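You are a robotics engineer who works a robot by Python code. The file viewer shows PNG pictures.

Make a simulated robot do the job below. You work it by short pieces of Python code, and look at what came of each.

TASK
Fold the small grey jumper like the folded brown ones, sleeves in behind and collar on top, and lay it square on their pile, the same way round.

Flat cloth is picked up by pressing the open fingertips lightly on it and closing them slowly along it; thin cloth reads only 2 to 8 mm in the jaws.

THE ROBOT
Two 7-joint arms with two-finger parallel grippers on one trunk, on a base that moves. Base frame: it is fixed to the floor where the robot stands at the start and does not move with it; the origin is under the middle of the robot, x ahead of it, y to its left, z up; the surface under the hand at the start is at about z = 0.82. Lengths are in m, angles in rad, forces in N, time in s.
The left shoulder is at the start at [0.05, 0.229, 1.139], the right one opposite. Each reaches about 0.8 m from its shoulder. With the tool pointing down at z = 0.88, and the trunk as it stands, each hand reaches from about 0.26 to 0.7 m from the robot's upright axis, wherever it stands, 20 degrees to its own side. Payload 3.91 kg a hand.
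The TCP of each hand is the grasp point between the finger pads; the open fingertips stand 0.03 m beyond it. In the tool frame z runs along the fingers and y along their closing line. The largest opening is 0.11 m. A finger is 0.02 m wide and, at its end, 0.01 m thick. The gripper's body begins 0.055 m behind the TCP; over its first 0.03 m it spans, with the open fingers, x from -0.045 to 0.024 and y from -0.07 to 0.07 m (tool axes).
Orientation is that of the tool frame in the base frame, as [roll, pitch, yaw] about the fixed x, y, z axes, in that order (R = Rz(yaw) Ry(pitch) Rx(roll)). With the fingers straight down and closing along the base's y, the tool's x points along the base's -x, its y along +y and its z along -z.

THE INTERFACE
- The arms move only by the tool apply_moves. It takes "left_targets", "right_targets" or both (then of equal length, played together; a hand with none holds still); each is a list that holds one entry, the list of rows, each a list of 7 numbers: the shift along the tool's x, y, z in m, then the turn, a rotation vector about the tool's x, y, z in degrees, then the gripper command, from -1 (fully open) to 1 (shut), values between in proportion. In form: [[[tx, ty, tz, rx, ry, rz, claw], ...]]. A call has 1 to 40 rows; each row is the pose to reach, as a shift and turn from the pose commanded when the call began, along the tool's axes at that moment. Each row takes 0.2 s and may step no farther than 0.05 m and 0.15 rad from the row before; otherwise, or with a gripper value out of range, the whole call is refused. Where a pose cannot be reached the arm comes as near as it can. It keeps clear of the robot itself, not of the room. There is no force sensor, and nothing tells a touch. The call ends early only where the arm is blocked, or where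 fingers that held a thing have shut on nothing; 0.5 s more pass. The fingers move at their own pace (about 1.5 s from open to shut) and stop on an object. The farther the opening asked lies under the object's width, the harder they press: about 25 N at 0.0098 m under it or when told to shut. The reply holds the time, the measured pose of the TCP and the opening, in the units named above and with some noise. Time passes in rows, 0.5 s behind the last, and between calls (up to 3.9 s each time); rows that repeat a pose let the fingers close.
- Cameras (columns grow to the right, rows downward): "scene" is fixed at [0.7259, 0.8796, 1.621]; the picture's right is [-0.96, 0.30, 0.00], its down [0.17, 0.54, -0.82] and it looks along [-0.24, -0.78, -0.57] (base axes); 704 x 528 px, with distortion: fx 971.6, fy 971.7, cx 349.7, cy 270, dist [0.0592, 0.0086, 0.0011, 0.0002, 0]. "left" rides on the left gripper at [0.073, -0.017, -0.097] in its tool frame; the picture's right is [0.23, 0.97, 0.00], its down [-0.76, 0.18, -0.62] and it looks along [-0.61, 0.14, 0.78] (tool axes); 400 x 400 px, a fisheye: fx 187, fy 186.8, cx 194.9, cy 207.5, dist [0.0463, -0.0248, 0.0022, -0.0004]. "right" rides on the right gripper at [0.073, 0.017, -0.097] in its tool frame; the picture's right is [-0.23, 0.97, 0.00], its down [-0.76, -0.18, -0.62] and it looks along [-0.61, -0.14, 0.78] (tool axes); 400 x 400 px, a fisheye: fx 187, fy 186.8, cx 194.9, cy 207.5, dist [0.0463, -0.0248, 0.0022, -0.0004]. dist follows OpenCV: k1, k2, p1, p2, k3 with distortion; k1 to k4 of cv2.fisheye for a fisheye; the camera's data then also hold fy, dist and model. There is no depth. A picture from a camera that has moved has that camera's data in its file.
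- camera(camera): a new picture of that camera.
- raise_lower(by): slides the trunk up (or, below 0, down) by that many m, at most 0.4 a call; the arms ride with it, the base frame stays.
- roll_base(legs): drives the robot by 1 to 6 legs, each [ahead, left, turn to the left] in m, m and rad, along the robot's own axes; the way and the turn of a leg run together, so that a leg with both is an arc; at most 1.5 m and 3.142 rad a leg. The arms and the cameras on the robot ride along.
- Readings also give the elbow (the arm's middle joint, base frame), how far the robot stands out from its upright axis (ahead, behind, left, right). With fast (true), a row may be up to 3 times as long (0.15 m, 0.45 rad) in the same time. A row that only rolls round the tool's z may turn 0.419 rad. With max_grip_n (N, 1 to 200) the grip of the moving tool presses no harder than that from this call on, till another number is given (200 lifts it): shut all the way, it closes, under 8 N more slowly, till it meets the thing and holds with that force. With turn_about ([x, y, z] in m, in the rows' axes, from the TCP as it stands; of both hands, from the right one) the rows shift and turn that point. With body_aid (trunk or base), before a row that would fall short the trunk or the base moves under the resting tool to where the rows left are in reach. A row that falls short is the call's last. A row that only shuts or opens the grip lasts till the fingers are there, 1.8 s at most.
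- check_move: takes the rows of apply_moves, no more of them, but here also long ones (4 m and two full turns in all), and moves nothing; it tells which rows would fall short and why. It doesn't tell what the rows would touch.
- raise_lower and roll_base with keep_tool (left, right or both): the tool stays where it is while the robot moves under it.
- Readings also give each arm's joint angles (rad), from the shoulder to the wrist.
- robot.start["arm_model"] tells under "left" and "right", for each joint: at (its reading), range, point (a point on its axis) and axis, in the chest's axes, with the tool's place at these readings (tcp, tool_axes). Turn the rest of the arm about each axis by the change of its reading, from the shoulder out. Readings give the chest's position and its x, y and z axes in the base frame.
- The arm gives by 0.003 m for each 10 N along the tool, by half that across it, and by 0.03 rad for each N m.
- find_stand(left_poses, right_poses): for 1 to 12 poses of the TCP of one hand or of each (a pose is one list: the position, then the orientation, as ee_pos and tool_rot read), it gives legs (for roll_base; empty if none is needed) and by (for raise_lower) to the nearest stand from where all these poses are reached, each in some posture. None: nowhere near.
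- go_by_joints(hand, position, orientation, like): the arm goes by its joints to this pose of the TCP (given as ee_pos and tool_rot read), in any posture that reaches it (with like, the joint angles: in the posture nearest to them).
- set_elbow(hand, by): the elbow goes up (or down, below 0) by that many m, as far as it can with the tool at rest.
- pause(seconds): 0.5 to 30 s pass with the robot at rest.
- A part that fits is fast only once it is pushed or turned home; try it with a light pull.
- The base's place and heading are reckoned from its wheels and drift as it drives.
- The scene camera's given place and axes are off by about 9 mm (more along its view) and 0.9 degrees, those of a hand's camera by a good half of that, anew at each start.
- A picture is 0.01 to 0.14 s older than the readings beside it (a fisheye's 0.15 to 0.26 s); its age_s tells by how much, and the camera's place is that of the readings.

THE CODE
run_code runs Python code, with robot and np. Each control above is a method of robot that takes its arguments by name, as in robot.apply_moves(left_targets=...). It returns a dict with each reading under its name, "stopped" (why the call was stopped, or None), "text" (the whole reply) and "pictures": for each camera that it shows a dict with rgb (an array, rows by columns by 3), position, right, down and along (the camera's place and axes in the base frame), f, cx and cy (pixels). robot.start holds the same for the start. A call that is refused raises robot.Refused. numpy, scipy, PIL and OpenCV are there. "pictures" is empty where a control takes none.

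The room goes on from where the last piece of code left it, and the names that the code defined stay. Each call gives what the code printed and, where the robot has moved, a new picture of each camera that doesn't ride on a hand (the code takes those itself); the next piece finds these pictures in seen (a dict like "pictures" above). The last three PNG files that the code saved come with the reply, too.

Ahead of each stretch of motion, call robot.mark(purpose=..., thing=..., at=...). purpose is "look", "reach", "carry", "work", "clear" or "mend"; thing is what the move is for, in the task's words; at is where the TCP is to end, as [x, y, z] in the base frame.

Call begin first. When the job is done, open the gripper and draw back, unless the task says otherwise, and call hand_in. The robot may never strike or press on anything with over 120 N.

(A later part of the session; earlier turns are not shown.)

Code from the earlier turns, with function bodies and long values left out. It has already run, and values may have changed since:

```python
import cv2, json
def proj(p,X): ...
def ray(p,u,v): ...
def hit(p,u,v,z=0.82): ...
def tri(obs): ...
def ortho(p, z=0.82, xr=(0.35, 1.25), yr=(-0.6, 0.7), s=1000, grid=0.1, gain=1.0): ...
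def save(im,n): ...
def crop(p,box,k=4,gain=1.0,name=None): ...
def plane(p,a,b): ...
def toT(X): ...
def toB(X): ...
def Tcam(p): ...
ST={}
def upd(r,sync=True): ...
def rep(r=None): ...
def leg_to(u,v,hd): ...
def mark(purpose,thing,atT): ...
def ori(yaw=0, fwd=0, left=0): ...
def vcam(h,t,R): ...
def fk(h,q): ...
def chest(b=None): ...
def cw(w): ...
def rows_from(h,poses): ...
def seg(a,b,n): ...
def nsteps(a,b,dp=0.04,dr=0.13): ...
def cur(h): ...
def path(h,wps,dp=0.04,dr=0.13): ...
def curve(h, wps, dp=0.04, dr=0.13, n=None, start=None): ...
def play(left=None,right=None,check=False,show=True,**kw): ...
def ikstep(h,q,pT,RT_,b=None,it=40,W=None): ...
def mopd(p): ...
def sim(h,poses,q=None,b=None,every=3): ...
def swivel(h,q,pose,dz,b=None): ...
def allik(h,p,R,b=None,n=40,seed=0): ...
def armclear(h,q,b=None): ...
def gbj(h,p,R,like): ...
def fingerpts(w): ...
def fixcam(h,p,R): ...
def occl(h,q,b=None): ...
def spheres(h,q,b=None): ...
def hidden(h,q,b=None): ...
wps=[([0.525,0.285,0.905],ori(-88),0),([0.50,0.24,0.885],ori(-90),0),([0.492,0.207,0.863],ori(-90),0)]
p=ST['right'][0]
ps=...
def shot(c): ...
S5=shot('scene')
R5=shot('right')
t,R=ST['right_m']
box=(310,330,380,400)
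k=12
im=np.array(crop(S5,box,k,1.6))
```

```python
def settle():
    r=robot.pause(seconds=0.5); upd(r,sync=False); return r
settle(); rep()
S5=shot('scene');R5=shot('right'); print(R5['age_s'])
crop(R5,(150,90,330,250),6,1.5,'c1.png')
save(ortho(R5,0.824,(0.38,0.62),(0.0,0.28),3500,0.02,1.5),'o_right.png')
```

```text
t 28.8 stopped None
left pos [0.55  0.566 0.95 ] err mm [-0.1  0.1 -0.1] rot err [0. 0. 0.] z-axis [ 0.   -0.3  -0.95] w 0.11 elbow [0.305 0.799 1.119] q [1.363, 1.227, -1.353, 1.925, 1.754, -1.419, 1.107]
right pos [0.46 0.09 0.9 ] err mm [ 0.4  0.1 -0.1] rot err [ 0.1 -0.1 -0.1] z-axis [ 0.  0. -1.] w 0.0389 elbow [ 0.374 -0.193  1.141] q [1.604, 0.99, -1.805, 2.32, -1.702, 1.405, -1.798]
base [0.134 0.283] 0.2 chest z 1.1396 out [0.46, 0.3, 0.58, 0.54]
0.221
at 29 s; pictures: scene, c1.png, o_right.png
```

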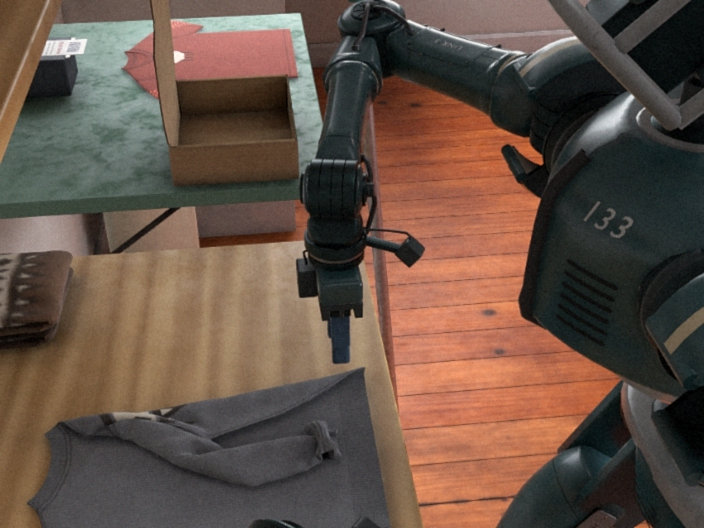

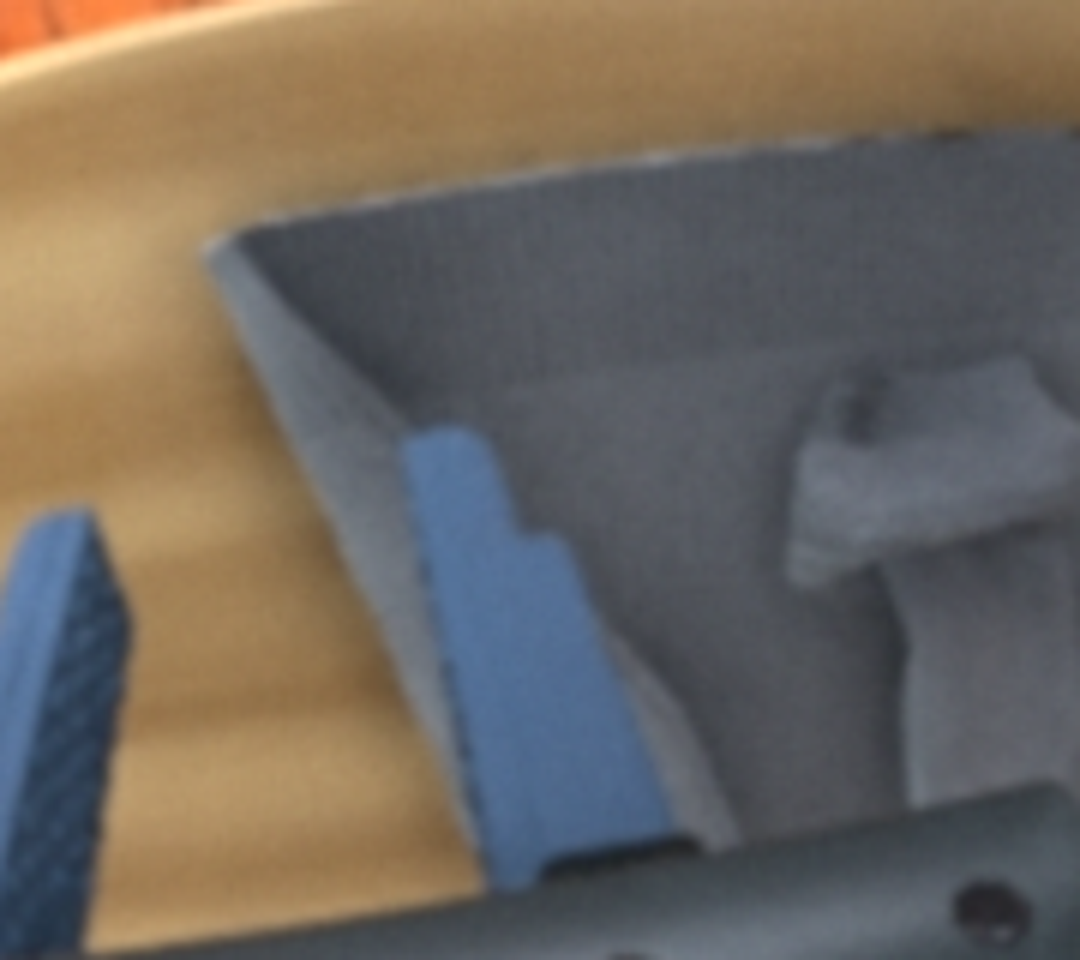

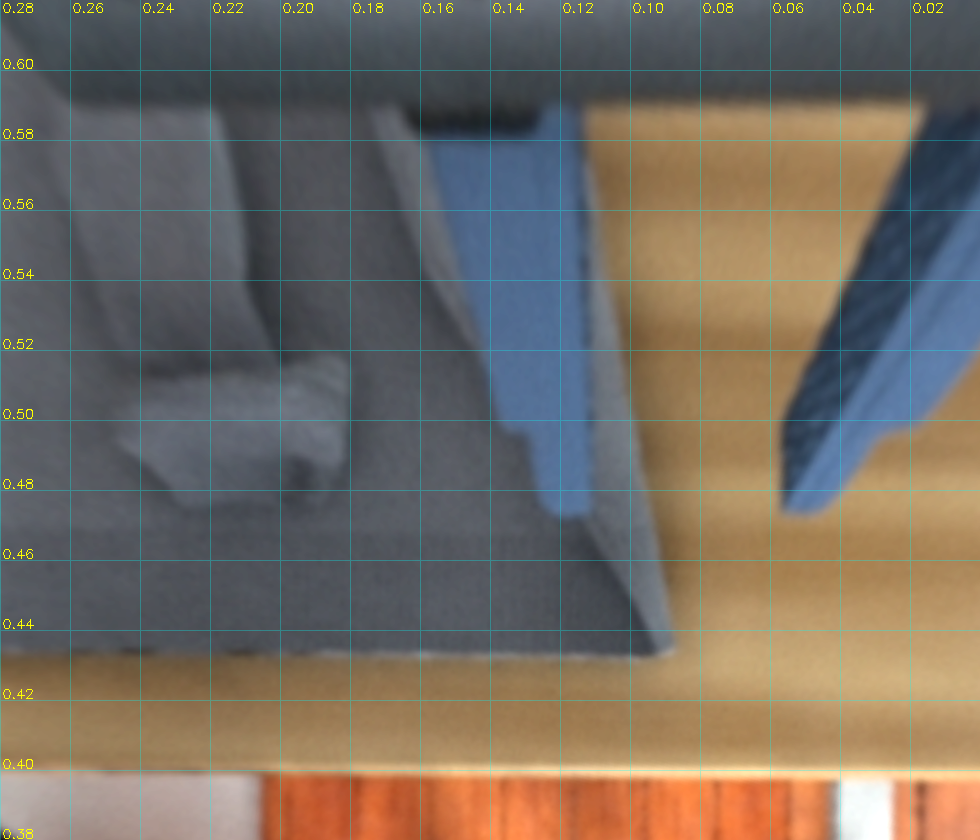

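```python
_shot=shot
def shot(c):
    p=_shot(c)
    if c=='scene': p['cx']-=1.5; p['cy']-=4.0
    return p
S5=shot('scene')
print(tri([(S5,364.3,366.8),(R5,186.5,130)]))
def tip(p,R,w): return (np.array(p,float)-0.03*R[:,2],R,w)
Gc=[0.444,0.098,0.8258]
mark('reach','right hem corner of the grey jumper',tip(Gc,ori(8),0)[0])
ps=curve('right',[tip([0.447,0.097,0.85],ori(6),0.039),tip(Gc,ori(8),0.039)],dp=0.015)
ps+=seg(ps[-1],tip(Gc,ori(8),0),6)+[tip(Gc,ori(8),0)]
play(right=ps)
fold=[tip([0.443,0.108,0.85],ori(6,0,-5),0),tip([0.441,0.135,0.857],ori(3,0,-15),0),tip([0.439,0.16,0.843],ori(0,0,-27),0)]
sim('right',curve('right',fold,dp=0.012,dr=0.08),every=3)
S5=shot('scene');R5=shot('right')
crop(R5,(120,90,300,250),6,1.5,'c1.png');crop(S5,(240,300,420,460),6,1.5,'c2.png')
```

```text
(array([0.429, 0.092, 0.839]), [np.float64(0.00122594791693408), np.float64(0.0012259479169339864)])
["right joints allow a turn about the tool's z of: [4.887, -1.222]"]
t 37.2 stopped None
left pos [0.55  0.566 0.95 ] err mm [-0.1  0.1 -0.1] rot err [0. 0. 0.] z-axis [ 0.   -0.3  -0.95] w 0.11 elbow [0.305 0.798 1.118] q [1.365, 1.227, -1.353, 1.925, 1.756, -1.421, 1.108]
right pos [0.444 0.099 0.856] err mm [-0.5  0.5 -0.1] rot err [-0.1 -0.1  0.1] z-axis [ 0. -0. -1.] w 0.0024 elbow [ 0.383 -0.185  1.123] q [1.527, 0.946, -1.902, 2.334, -1.852, 1.328, -1.852]
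base [0.134 0.283] 0.2 chest z 1.1387 out [0.46, 0.3, 0.58, 0.53]
0 [0.444 0.101 0.866] e 0.0 0.0 elb [ 0.389 -0.18   1.129] mop 0.194 wr [0.444 0.106 1.056] [ 1.55  0.92 -1.89  2.34 -1.82  1.37 -1.82]
3 [0.442 0.125 0.884] e 0.0 0.0 elb [ 0.432 -0.136  1.139] mop 0.245 wr [0.442 0.157 1.071] [ 1.59  0.72 -1.86  2.31 -1.74  1.53 -1.62]
6 [0.44  0.156 0.883] e 0.0 0.0 elb [ 0.472 -0.067  1.138] mop 0.321 wr [0.44  0.222 1.061] [ 1.59  0.46 -1.88  2.19 -1.67  1.67 -1.43]
8 [0.439 0.174 0.87 ] e 0.0 0.0 elb [ 0.487 -0.023  1.129] mop 0.367 wr [0.439 0.26  1.039] [ 1.56  0.32 -1.91  2.09 -1.65  1.74 -1.34]
at 37 s; pictures: scene, c1.png, c2.png
```

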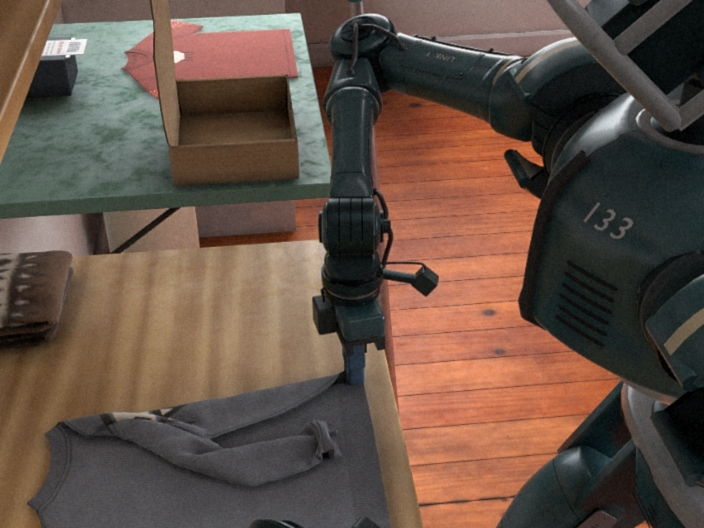

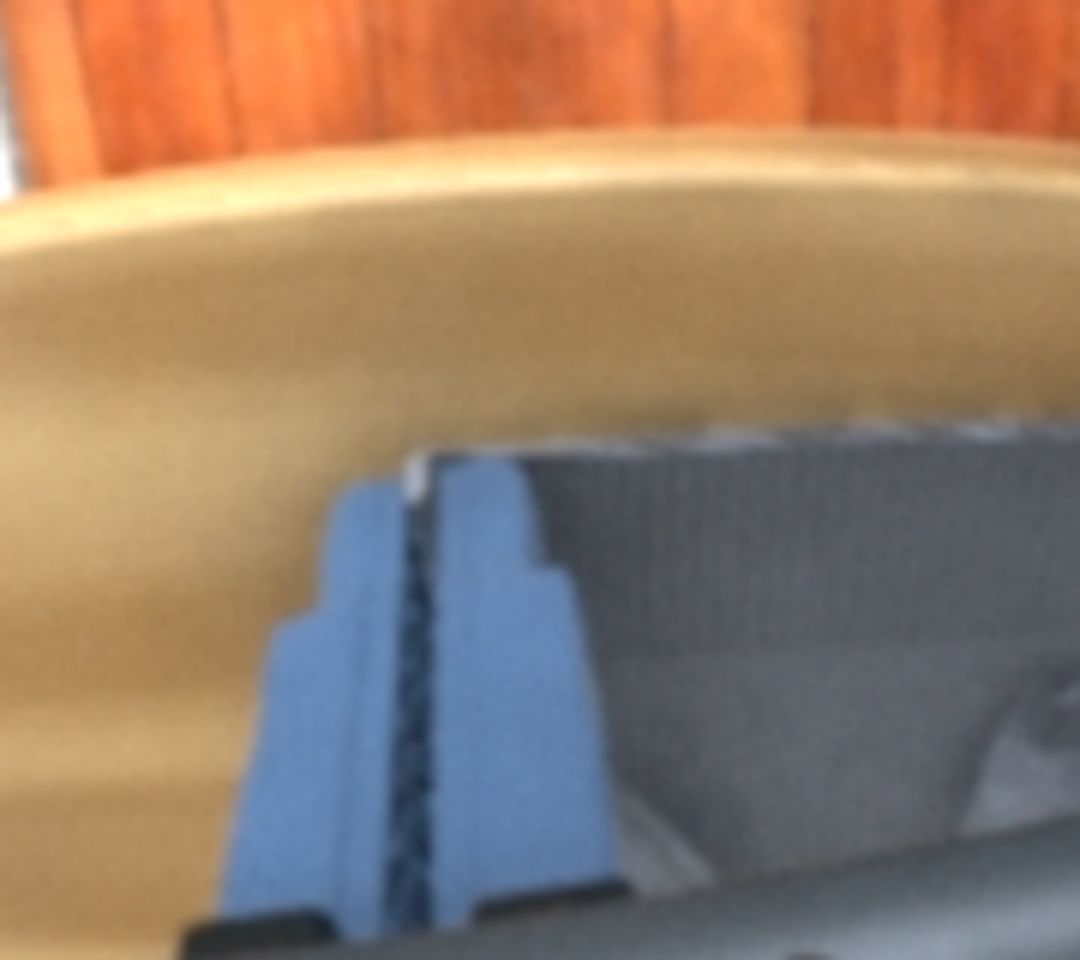

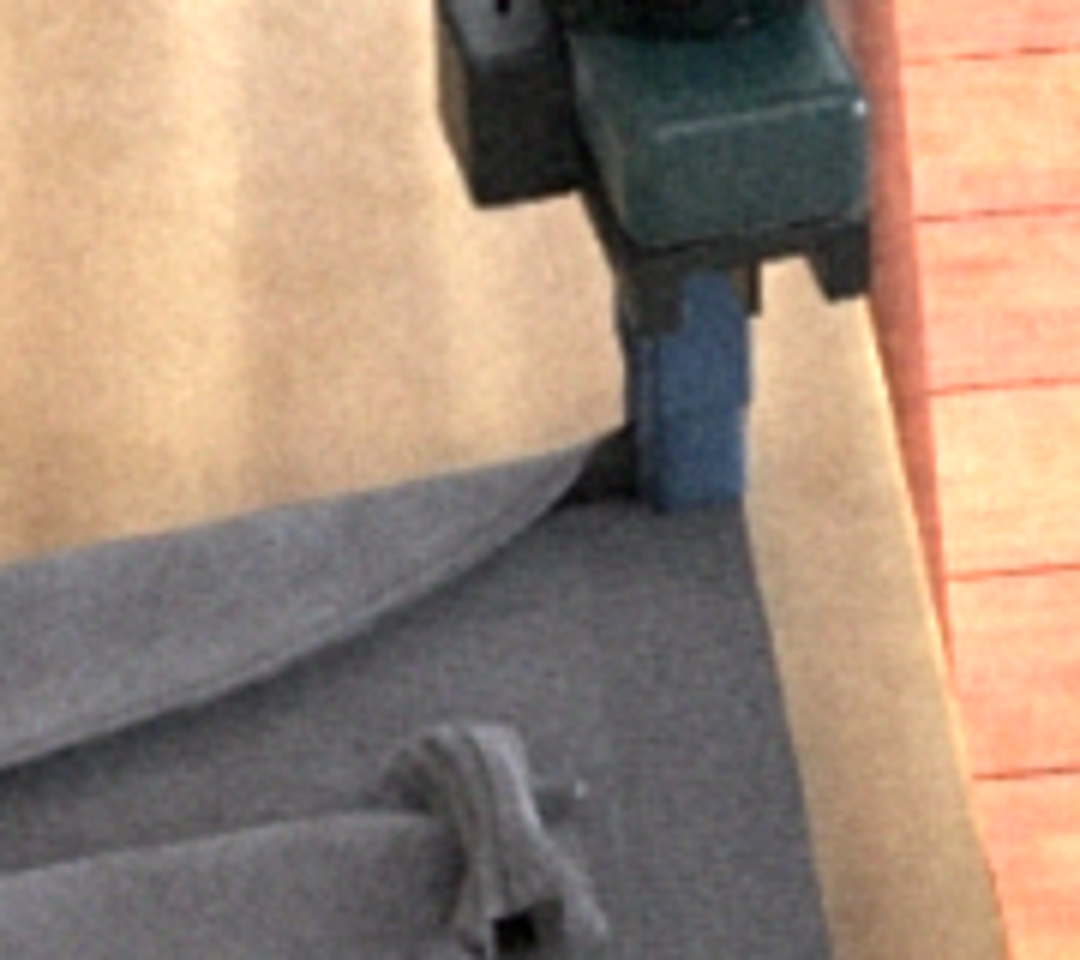

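```python
mark('work','right side of the grey jumper',fold[-1][0])
play(right=curve('right',fold,dp=0.012,dr=0.08)); settle()
S5=shot('scene');R5=shot('right')
crop(R5,(120,90,300,250),6,1.5,'c1.png');crop(S5,(180,330,420,490),5,1.5,'c2.png')
save(ortho(R5,0.828,(0.38,0.62),(0.0,0.28),3500,0.02,1.5),'o_right.png')
```

```text
["right joints allow a turn about the tool's z of: [4.363, -1.571]"]
t 39.5 stopped None
left pos [0.55  0.566 0.95 ] err mm [-0.1 -0.1  0. ] rot err [0. 0. 0.] z-axis [ 0.   -0.3  -0.95] w 0.11 elbow [0.306 0.798 1.118] q [1.365, 1.227, -1.353, 1.925, 1.756, -1.421, 1.108]
right pos [0.439 0.174 0.87 ] err mm [0.3 0.  0.5] rot err [0.2 0.1 0. ] z-axis [-0.   -0.45 -0.89] w 0.0024 elbow [ 0.486 -0.025  1.127] q [1.553, 0.319, -1.902, 2.091, -1.651, 1.745, -1.344]
base [0.134 0.283] 0.2 chest z 1.1387 out [0.46, 0.3, 0.58, 0.37]
at 40 s; pictures: scene, c1.png, c2.png, o_right.png
```

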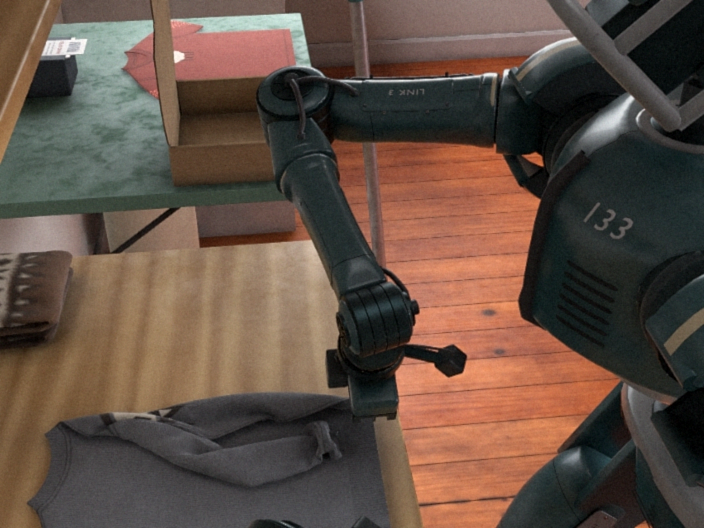

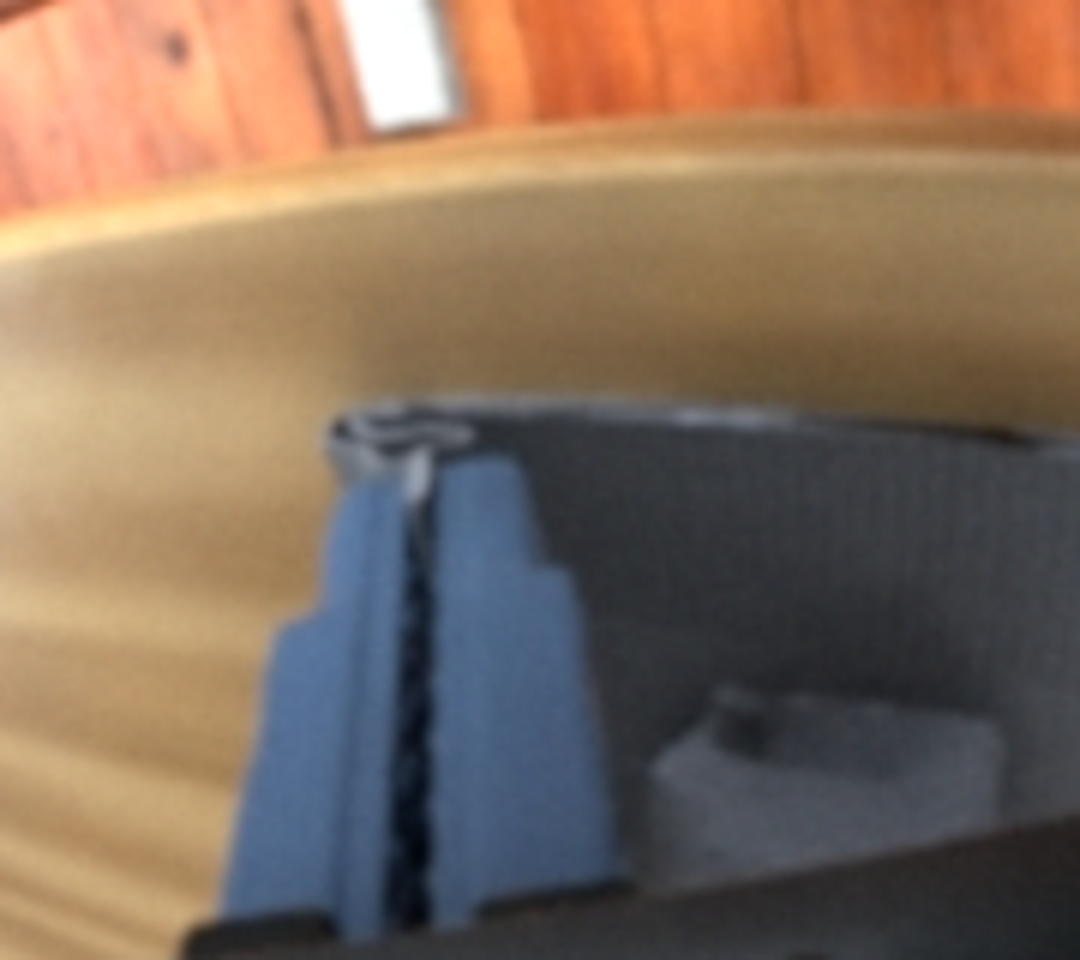

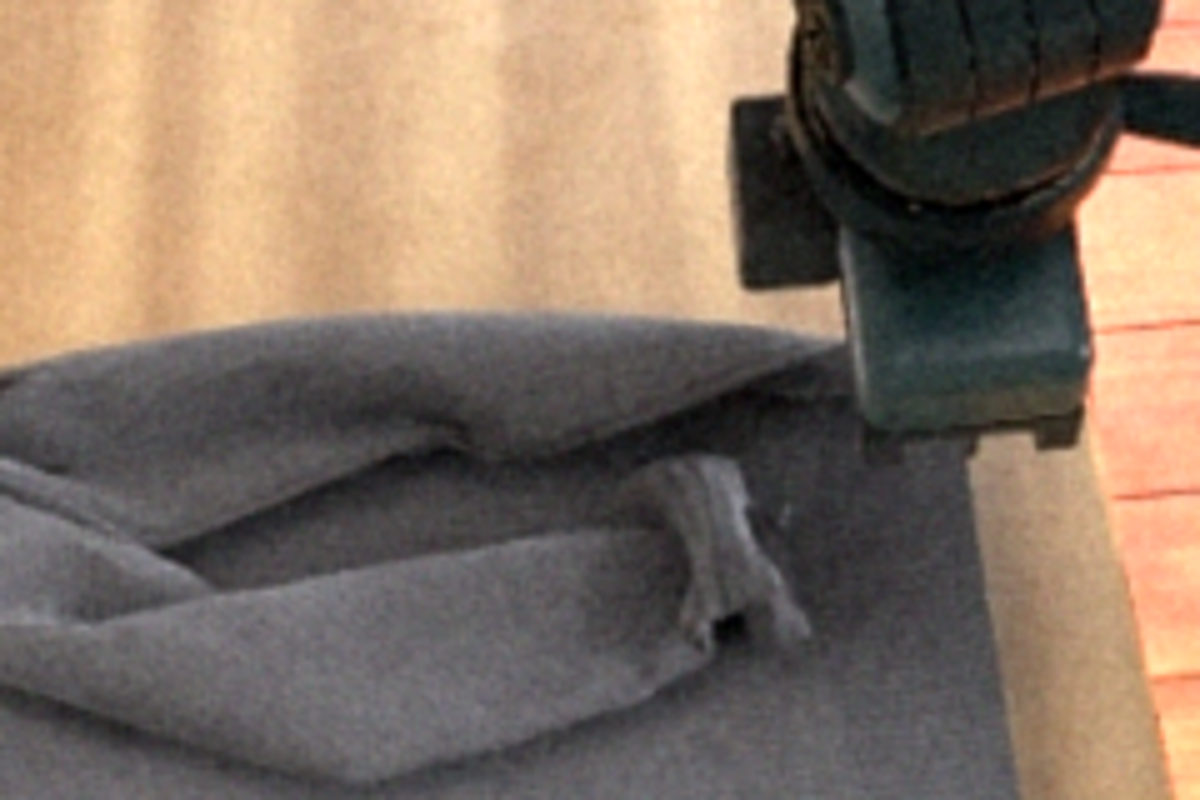

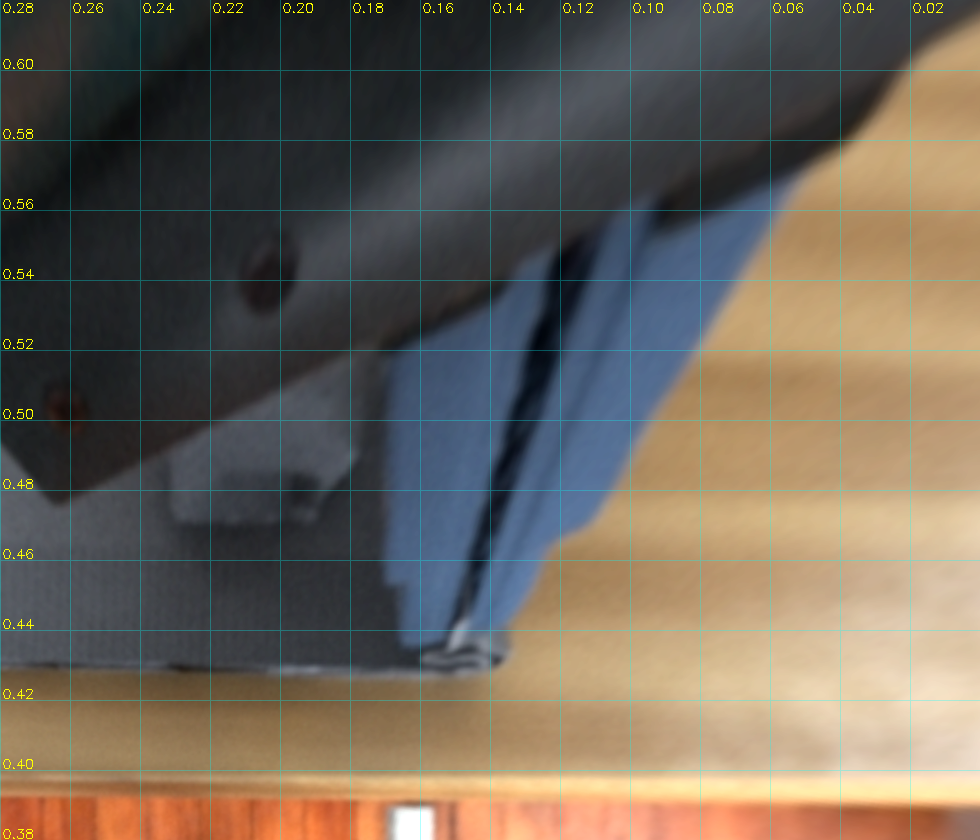

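```python
ps=curve('right',[tip([0.432,0.163,0.845],ori(0,0,-27),0),tip([0.427,0.163,0.841],ori(0,0,-27),0)],dp=0.005)
mark('work','right side of the grey jumper',ps[-1][0])
play(right=ps); settle()
S5=shot('scene');R5=shot('right')
crop(R5,(120,90,300,250),6,1.5,'c1.png');crop(S5,(180,330,420,490),5,1.5,'c2.png')
save(ortho(S5,0.830,(0.38,0.85),(0.0,0.36),2000,0.02,1.5),'o_scene.png')
```

```text
["right joints allow a turn about the tool's z of: [4.189, -1.571]"]
t 40.9 stopped None
left pos [0.55  0.566 0.95 ] err mm [-0.1  0.2 -0.1] rot err [0. 0. 0.] z-axis [ 0.   -0.3  -0.95] w 0.11 elbow [0.305 0.798 1.118] q [1.365, 1.227, -1.353, 1.925, 1.756, -1.421, 1.108]
right pos [0.427 0.177 0.868] err mm [-0.   0.8  0.7] rot err [-0.2 -0.   0.1] z-axis [ 0.   -0.46 -0.89] w 0.0024 elbow [ 0.488 -0.017  1.123] q [1.541, 0.297, -1.906, 2.114, -1.648, 1.751, -1.297]
base [0.134 0.283] 0.2 chest z 1.1387 out [0.46, 0.3, 0.58, 0.36]
at 42 s; pictures: scene, c1.png, c2.png, o_scene.png
```

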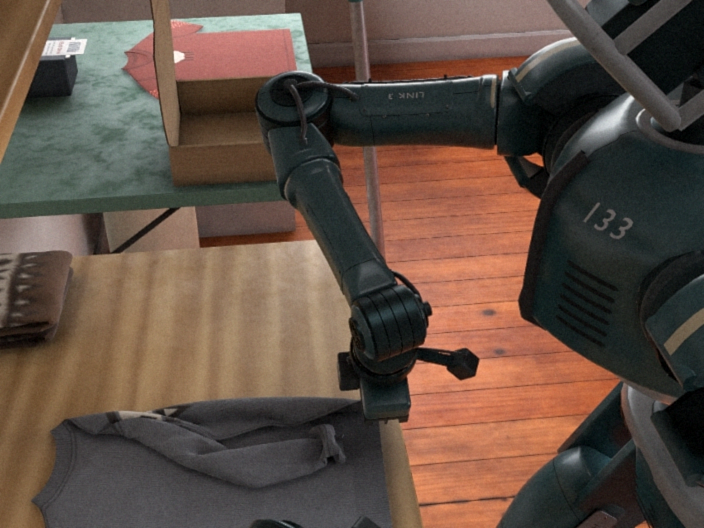

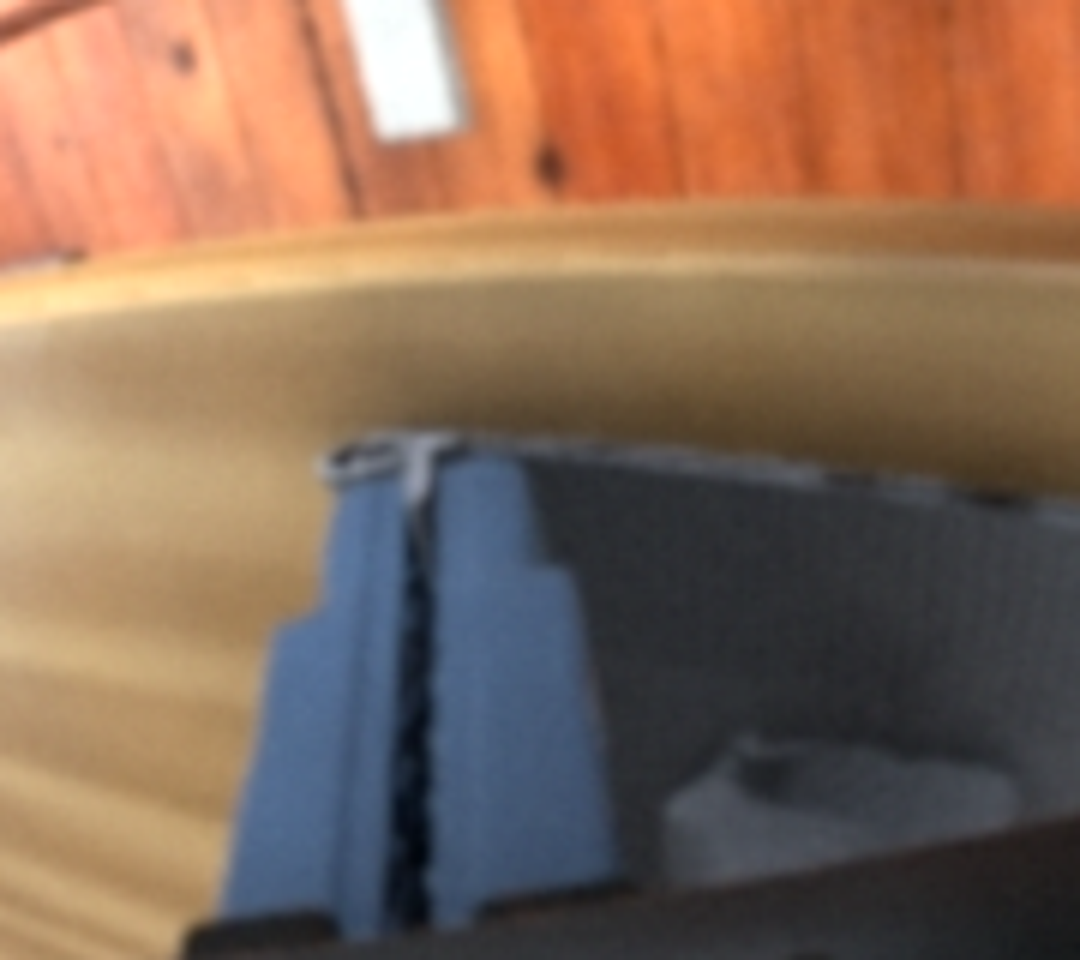

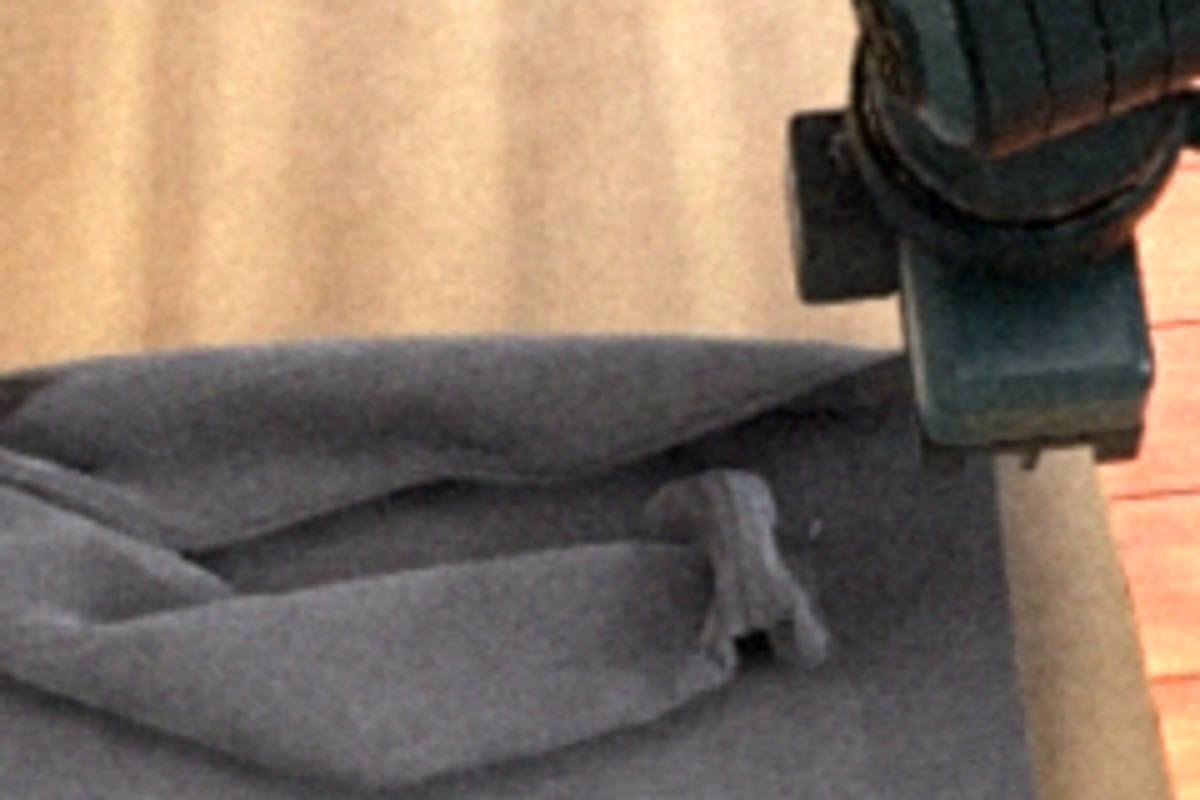

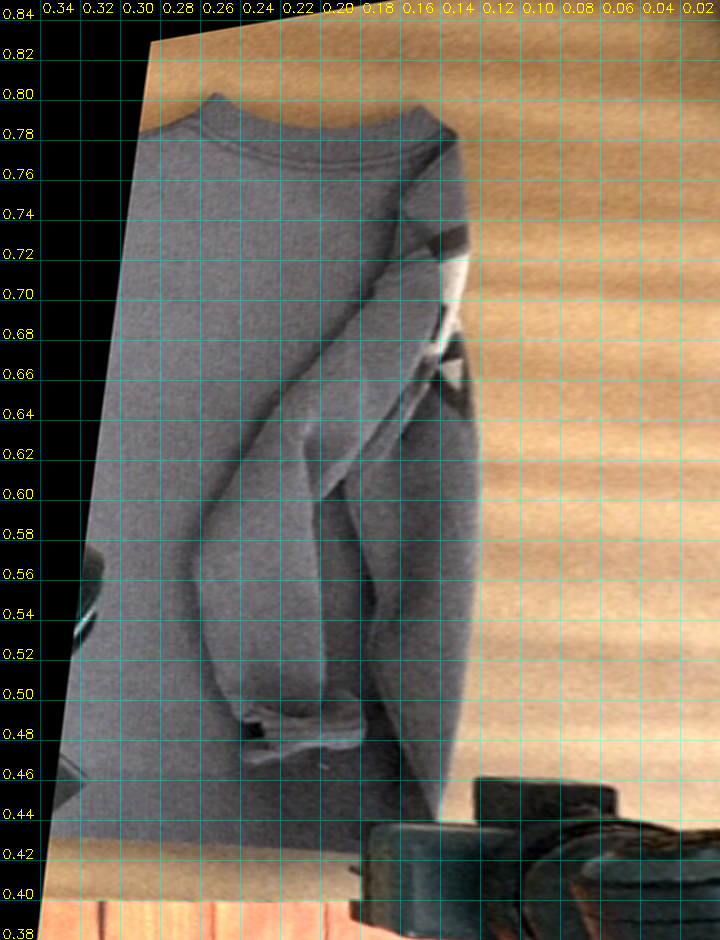

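```python
mark('clear','right side of the grey jumper',[0.45,0.03,0.96])
ps=seg(cur('right'),tip([0.427,0.165,0.846],ori(0,0,-27),0.018),2)
ps+=curve('right',[tip([0.427,0.177,0.872],ori(0,0,-24),0.024),tip([0.435,0.15,0.915],ori(0,0,-8),0.04),([0.47,0.04,0.97],ori(0,0,10),0.05)],start=ps[-1],dp=0.03)
sim('right',ps,every=4)
play(right=ps); settle()
S5=shot('scene');R5=shot('right')
crop(R5,(0,0,400,400),2,1.4,'c1.png');crop(S5,(180,330,420,490),5,1.5,'c2.png')
save(ortho(R5,0.828,(0.38,0.85),(0.0,0.42),2000,0.02,1.5),'o_right.png')
```

```text
0 [0.427 0.178 0.87 ] e 0.0 0.0 elb [ 0.488 -0.018  1.124] mop 0.372 wr [0.427 0.264 1.04 ] [ 1.54  0.3  -1.9   2.11 -1.64  1.75 -1.3 ]
4 [0.433 0.163 0.939] e 0.0 0.0 elb [ 0.456 -0.099  1.157] mop 0.287 wr [0.433 0.199 1.126] [ 1.65  0.58 -1.69  2.3  -1.55  1.66 -1.43]
8 [0.462 0.066 0.969] e 0.0 0.0 elb [ 0.324 -0.224  1.148] mop 0.161 wr [0.462 0.044 1.158] [ 1.64  1.18 -1.57  2.33 -1.46  1.49 -1.98]
9 [0.47 0.04 0.97] e 0.0 0.0 elb [ 0.295 -0.237  1.145] mop 0.162 wr [0.47  0.007 1.157] [ 1.63  1.28 -1.56  2.29 -1.42  1.46 -2.13]
["right joints allow a turn about the tool's z of: [5.061, -0.873]"]
t 44.0 stopped None
left pos [0.55  0.566 0.95 ] err mm [-0.2  0.3 -0.1] rot err [-0.1 -0.   0. ] z-axis [ 0.   -0.31 -0.95] w 0.11 elbow [0.305 0.798 1.118] q [1.363, 1.227, -1.353, 1.925, 1.754, -1.419, 1.107]
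right pos [0.47 0.04 0.97] err mm [0.1 0.  0.4] rot err [0.2 0.  0. ] z-axis [-0.    0.18 -0.98] w 0.0483 elbow [ 0.293 -0.237  1.148] q [1.651, 1.285, -1.59, 2.29, -1.419, 1.449, -2.136]
base [0.134 0.283] 0.2 chest z 1.1394 out [0.46, 0.3, 0.58, 0.58]
at 44 s; pictures: scene, c1.png, c2.png, o_right.png
```

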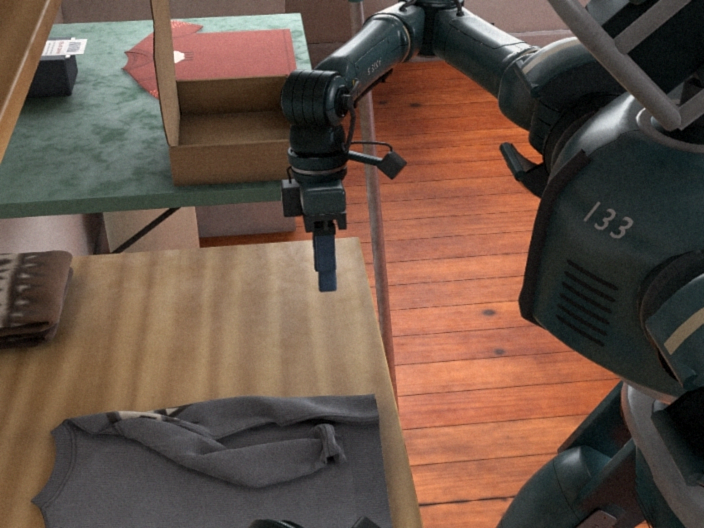

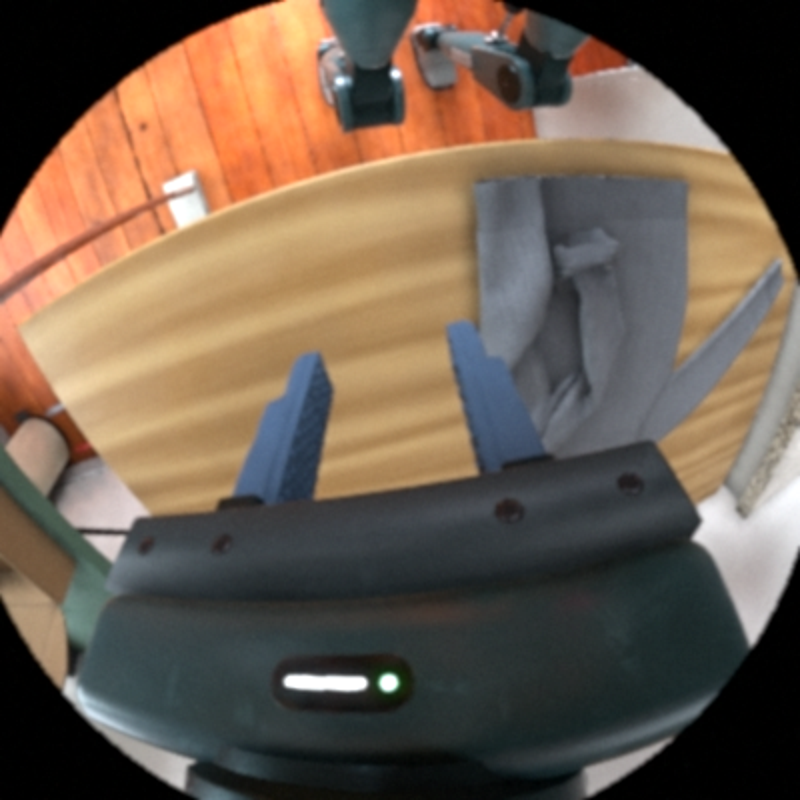

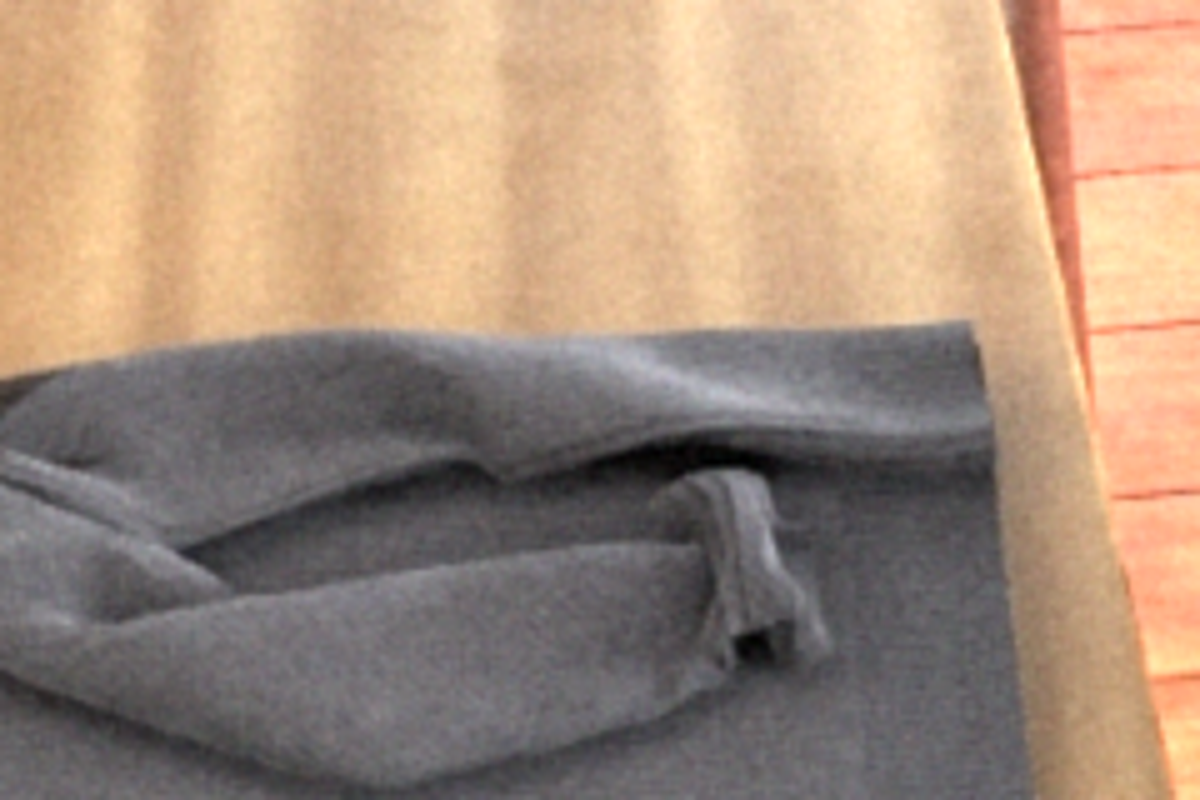

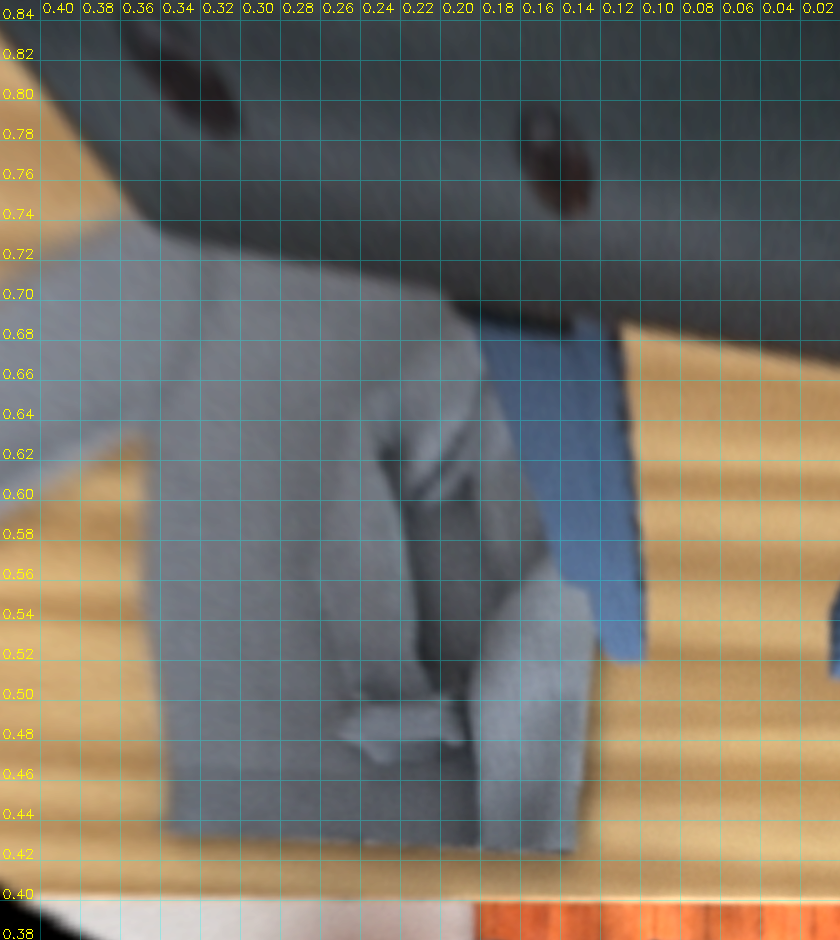

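```python
L5=shot('left')
crop(L5,(150,100,270,200),8,1.3,'c1.png')
save(ortho(L5,0.827,(0.38,0.85),(0.1,0.66),2000,0.02,1.3),'o_left.png')
save(ortho(S5,0.830,(0.38,0.85),(0.0,0.36),2000,0.02,1.5),'o_scene.png')
```

```text
at 44 s; pictures: c1.png, o_left.png, o_scene.png
```

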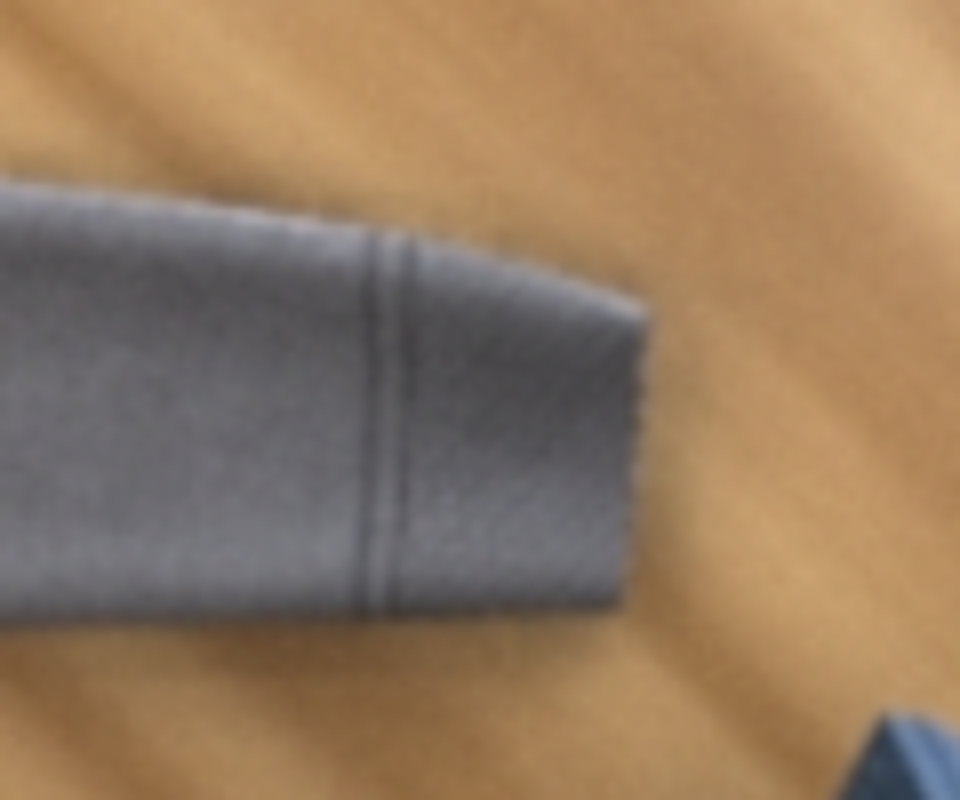

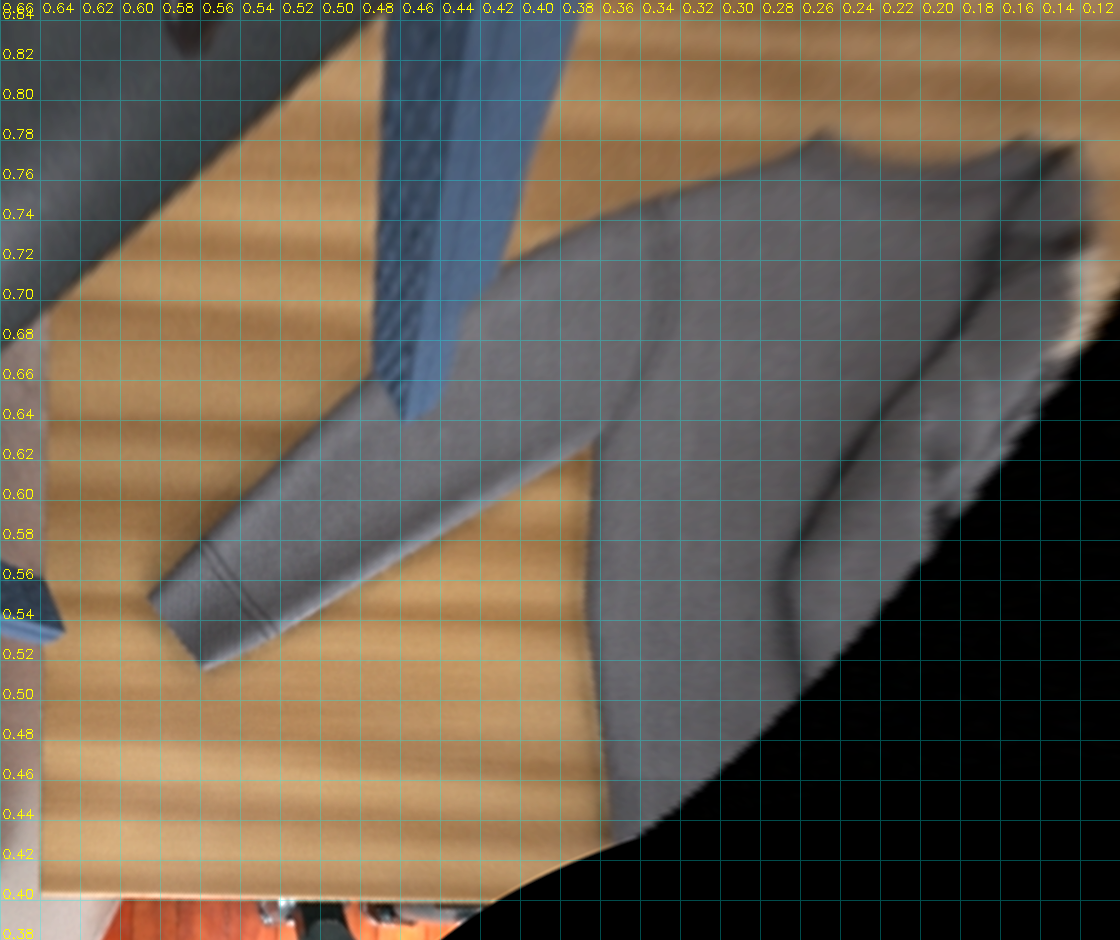

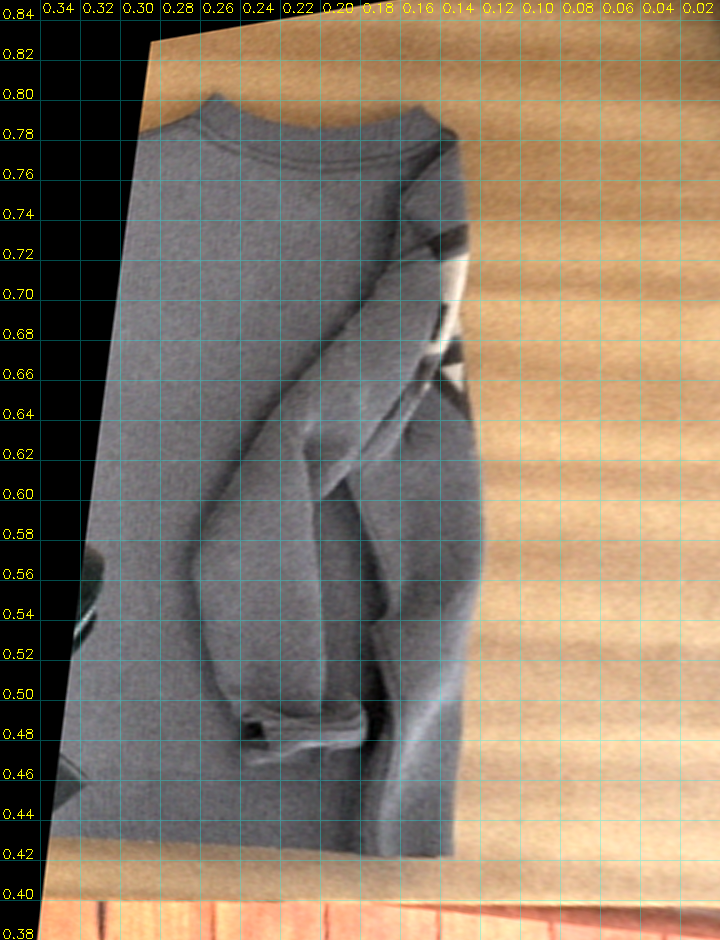

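```python
ceL=np.array([0.5335,0.572,0]); axL=np.array([0.62,-0.785,0])
GL=ceL+axL*0.026; GL[2]=0.8525; GL2=GL+axL*0.016
psL=curve('left',[(GL+[0,0,0.03],ori(38),0.036),(GL,ori(38),0.036)],dp=0.02)
q=sim('left',psL,every=5)
wpsL=[]
for a_ in (15,35,60,90,120,145,160):
    t=np.radians(a_); f=a_/160
    wpsL.append(tip([GL2[0],0.291+0.246*np.cos(t)+0.012*f,0.823+0.195*np.sin(t)],ori(38+46*f,0,-22*f**2),0))
arcL=curve('left',wpsL,dp=0.03,start=(GL2,ori(38),0))
q=sim('left',arcL,q=q,every=4)
layL=curve('left',[tip([0.525,0.115,0.878],ori(88,0,-18),0),tip([0.50,0.155,0.86],ori(90,0,-14),0),tip([0.487,0.182,0.842],ori(90,0,-10),0)],dp=0.025,start=arcL[-1])
q=sim('left',layL,q=q,every=3)
psR=curve('right',[([0.72,-0.09,1.0],ori(0,18,0),0.11)],n=len(psL))
sim('right',psR,every=2); print(armclear('right',sim('right',psR,every=0)))
```

```text
0 [0.55  0.559 0.931] e 0.0 0.0 elb [0.316 0.793 1.114] mop 1.168 wr [0.548 0.601 1.116] [ 1.36  1.19 -1.39  1.95  1.65 -1.43  1.25]
4 [0.55  0.552 0.852] e 0.0 0.0 elb [0.35  0.771 1.09 ] mop 1.144 wr [0.55  0.552 1.043] [ 1.28  1.05 -1.53  1.93  1.36 -1.43  1.56]
0 [0.56  0.535 0.881] e 0.0 0.0 elb [0.364 0.762 1.097] mop 1.135 wr [0.559 0.536 1.071] [ 1.33  1.   -1.5   1.92  1.41 -1.5   1.63]
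4 [0.56  0.48  0.981] e 0.0 0.0 elb [0.4   0.736 1.129] mop 1.111 wr [0.56  0.485 1.171] [ 1.5   0.87 -1.38  1.94  1.59 -1.69  1.94]
8 [0.56  0.379 1.035] e 0.0 0.0 elb [0.454 0.666 1.153] mop 1.044 wr [0.56  0.394 1.225] [ 1.61  0.58 -1.34  1.84  1.69 -1.73  2.29]
12 [0.56  0.264 1.044] e 0.0 0.0 elb [0.488 0.576 1.162] mop 0.958 wr [0.56  0.293 1.232] [ 1.63  0.27 -1.35  1.65  1.68 -1.65  2.56]
16 [0.56  0.156 1.006] e 0.0 0.0 elb [0.495 0.492 1.141] mop 0.874 wr [0.56  0.203 1.19 ] [ 1.57 -0.   -1.4   1.42  1.58 -1.49  2.73]
20 [0.56  0.083 0.918] e 0.0 0.0 elb [0.483 0.445 1.085] mop 0.824 wr [0.559 0.154 1.094] [ 1.39 -0.16 -1.49  1.24  1.44 -1.24  2.83]
0 [0.544 0.1   0.914] e 0.0 0.0 elb [0.486 0.461 1.085] mop 0.84 wr [0.544 0.166 1.092] [ 1.39 -0.1  -1.51  1.35  1.42 -1.26  2.93]
3 [0.506 0.153 0.894] e 0.0 0.0 elb [0.436 0.47  0.962] mop 0.84 wr [0.506 0.202 1.078] [ 0.93 -0.08 -1.11  1.61  0.93 -1.75  2.95]
5 [0.487 0.187 0.872] e 0.0 0.0 elb [0.429 0.494 0.949] mop 0.862 wr [0.487 0.22  1.059] [ 0.88 -0.   -1.16  1.72  0.91 -1.81  3.  ]
0 [0.52  0.014 0.976] e 0.0 0.0 elb [ 0.304 -0.233  1.15 ] mop 0.161 wr [ 0.508 -0.012  1.164] [ 1.66  1.25 -1.59  2.13 -1.47  1.47 -2.25]
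2 [ 0.62  -0.038  0.988] e 0.0 0.0 elb [ 0.335 -0.218  1.154] mop 0.164 wr [ 0.584 -0.051  1.174] [ 1.67  1.14 -1.59  1.79 -1.57  1.44 -2.48]
4 [ 0.72 -0.09  1.  ] e 0.0 0.0 elb [ 0.378 -0.189  1.157] mop 0.186 wr [ 0.661 -0.09   1.181] [ 1.67  0.97 -1.58  1.37 -1.66  1.36 -2.73]
(np.float64(0.104), np.float64(0.097), np.float64(1.074), array([ 0.72, -0.09,  1.  ]))
at 44 s; pictures: none, as the robot has not moved
```

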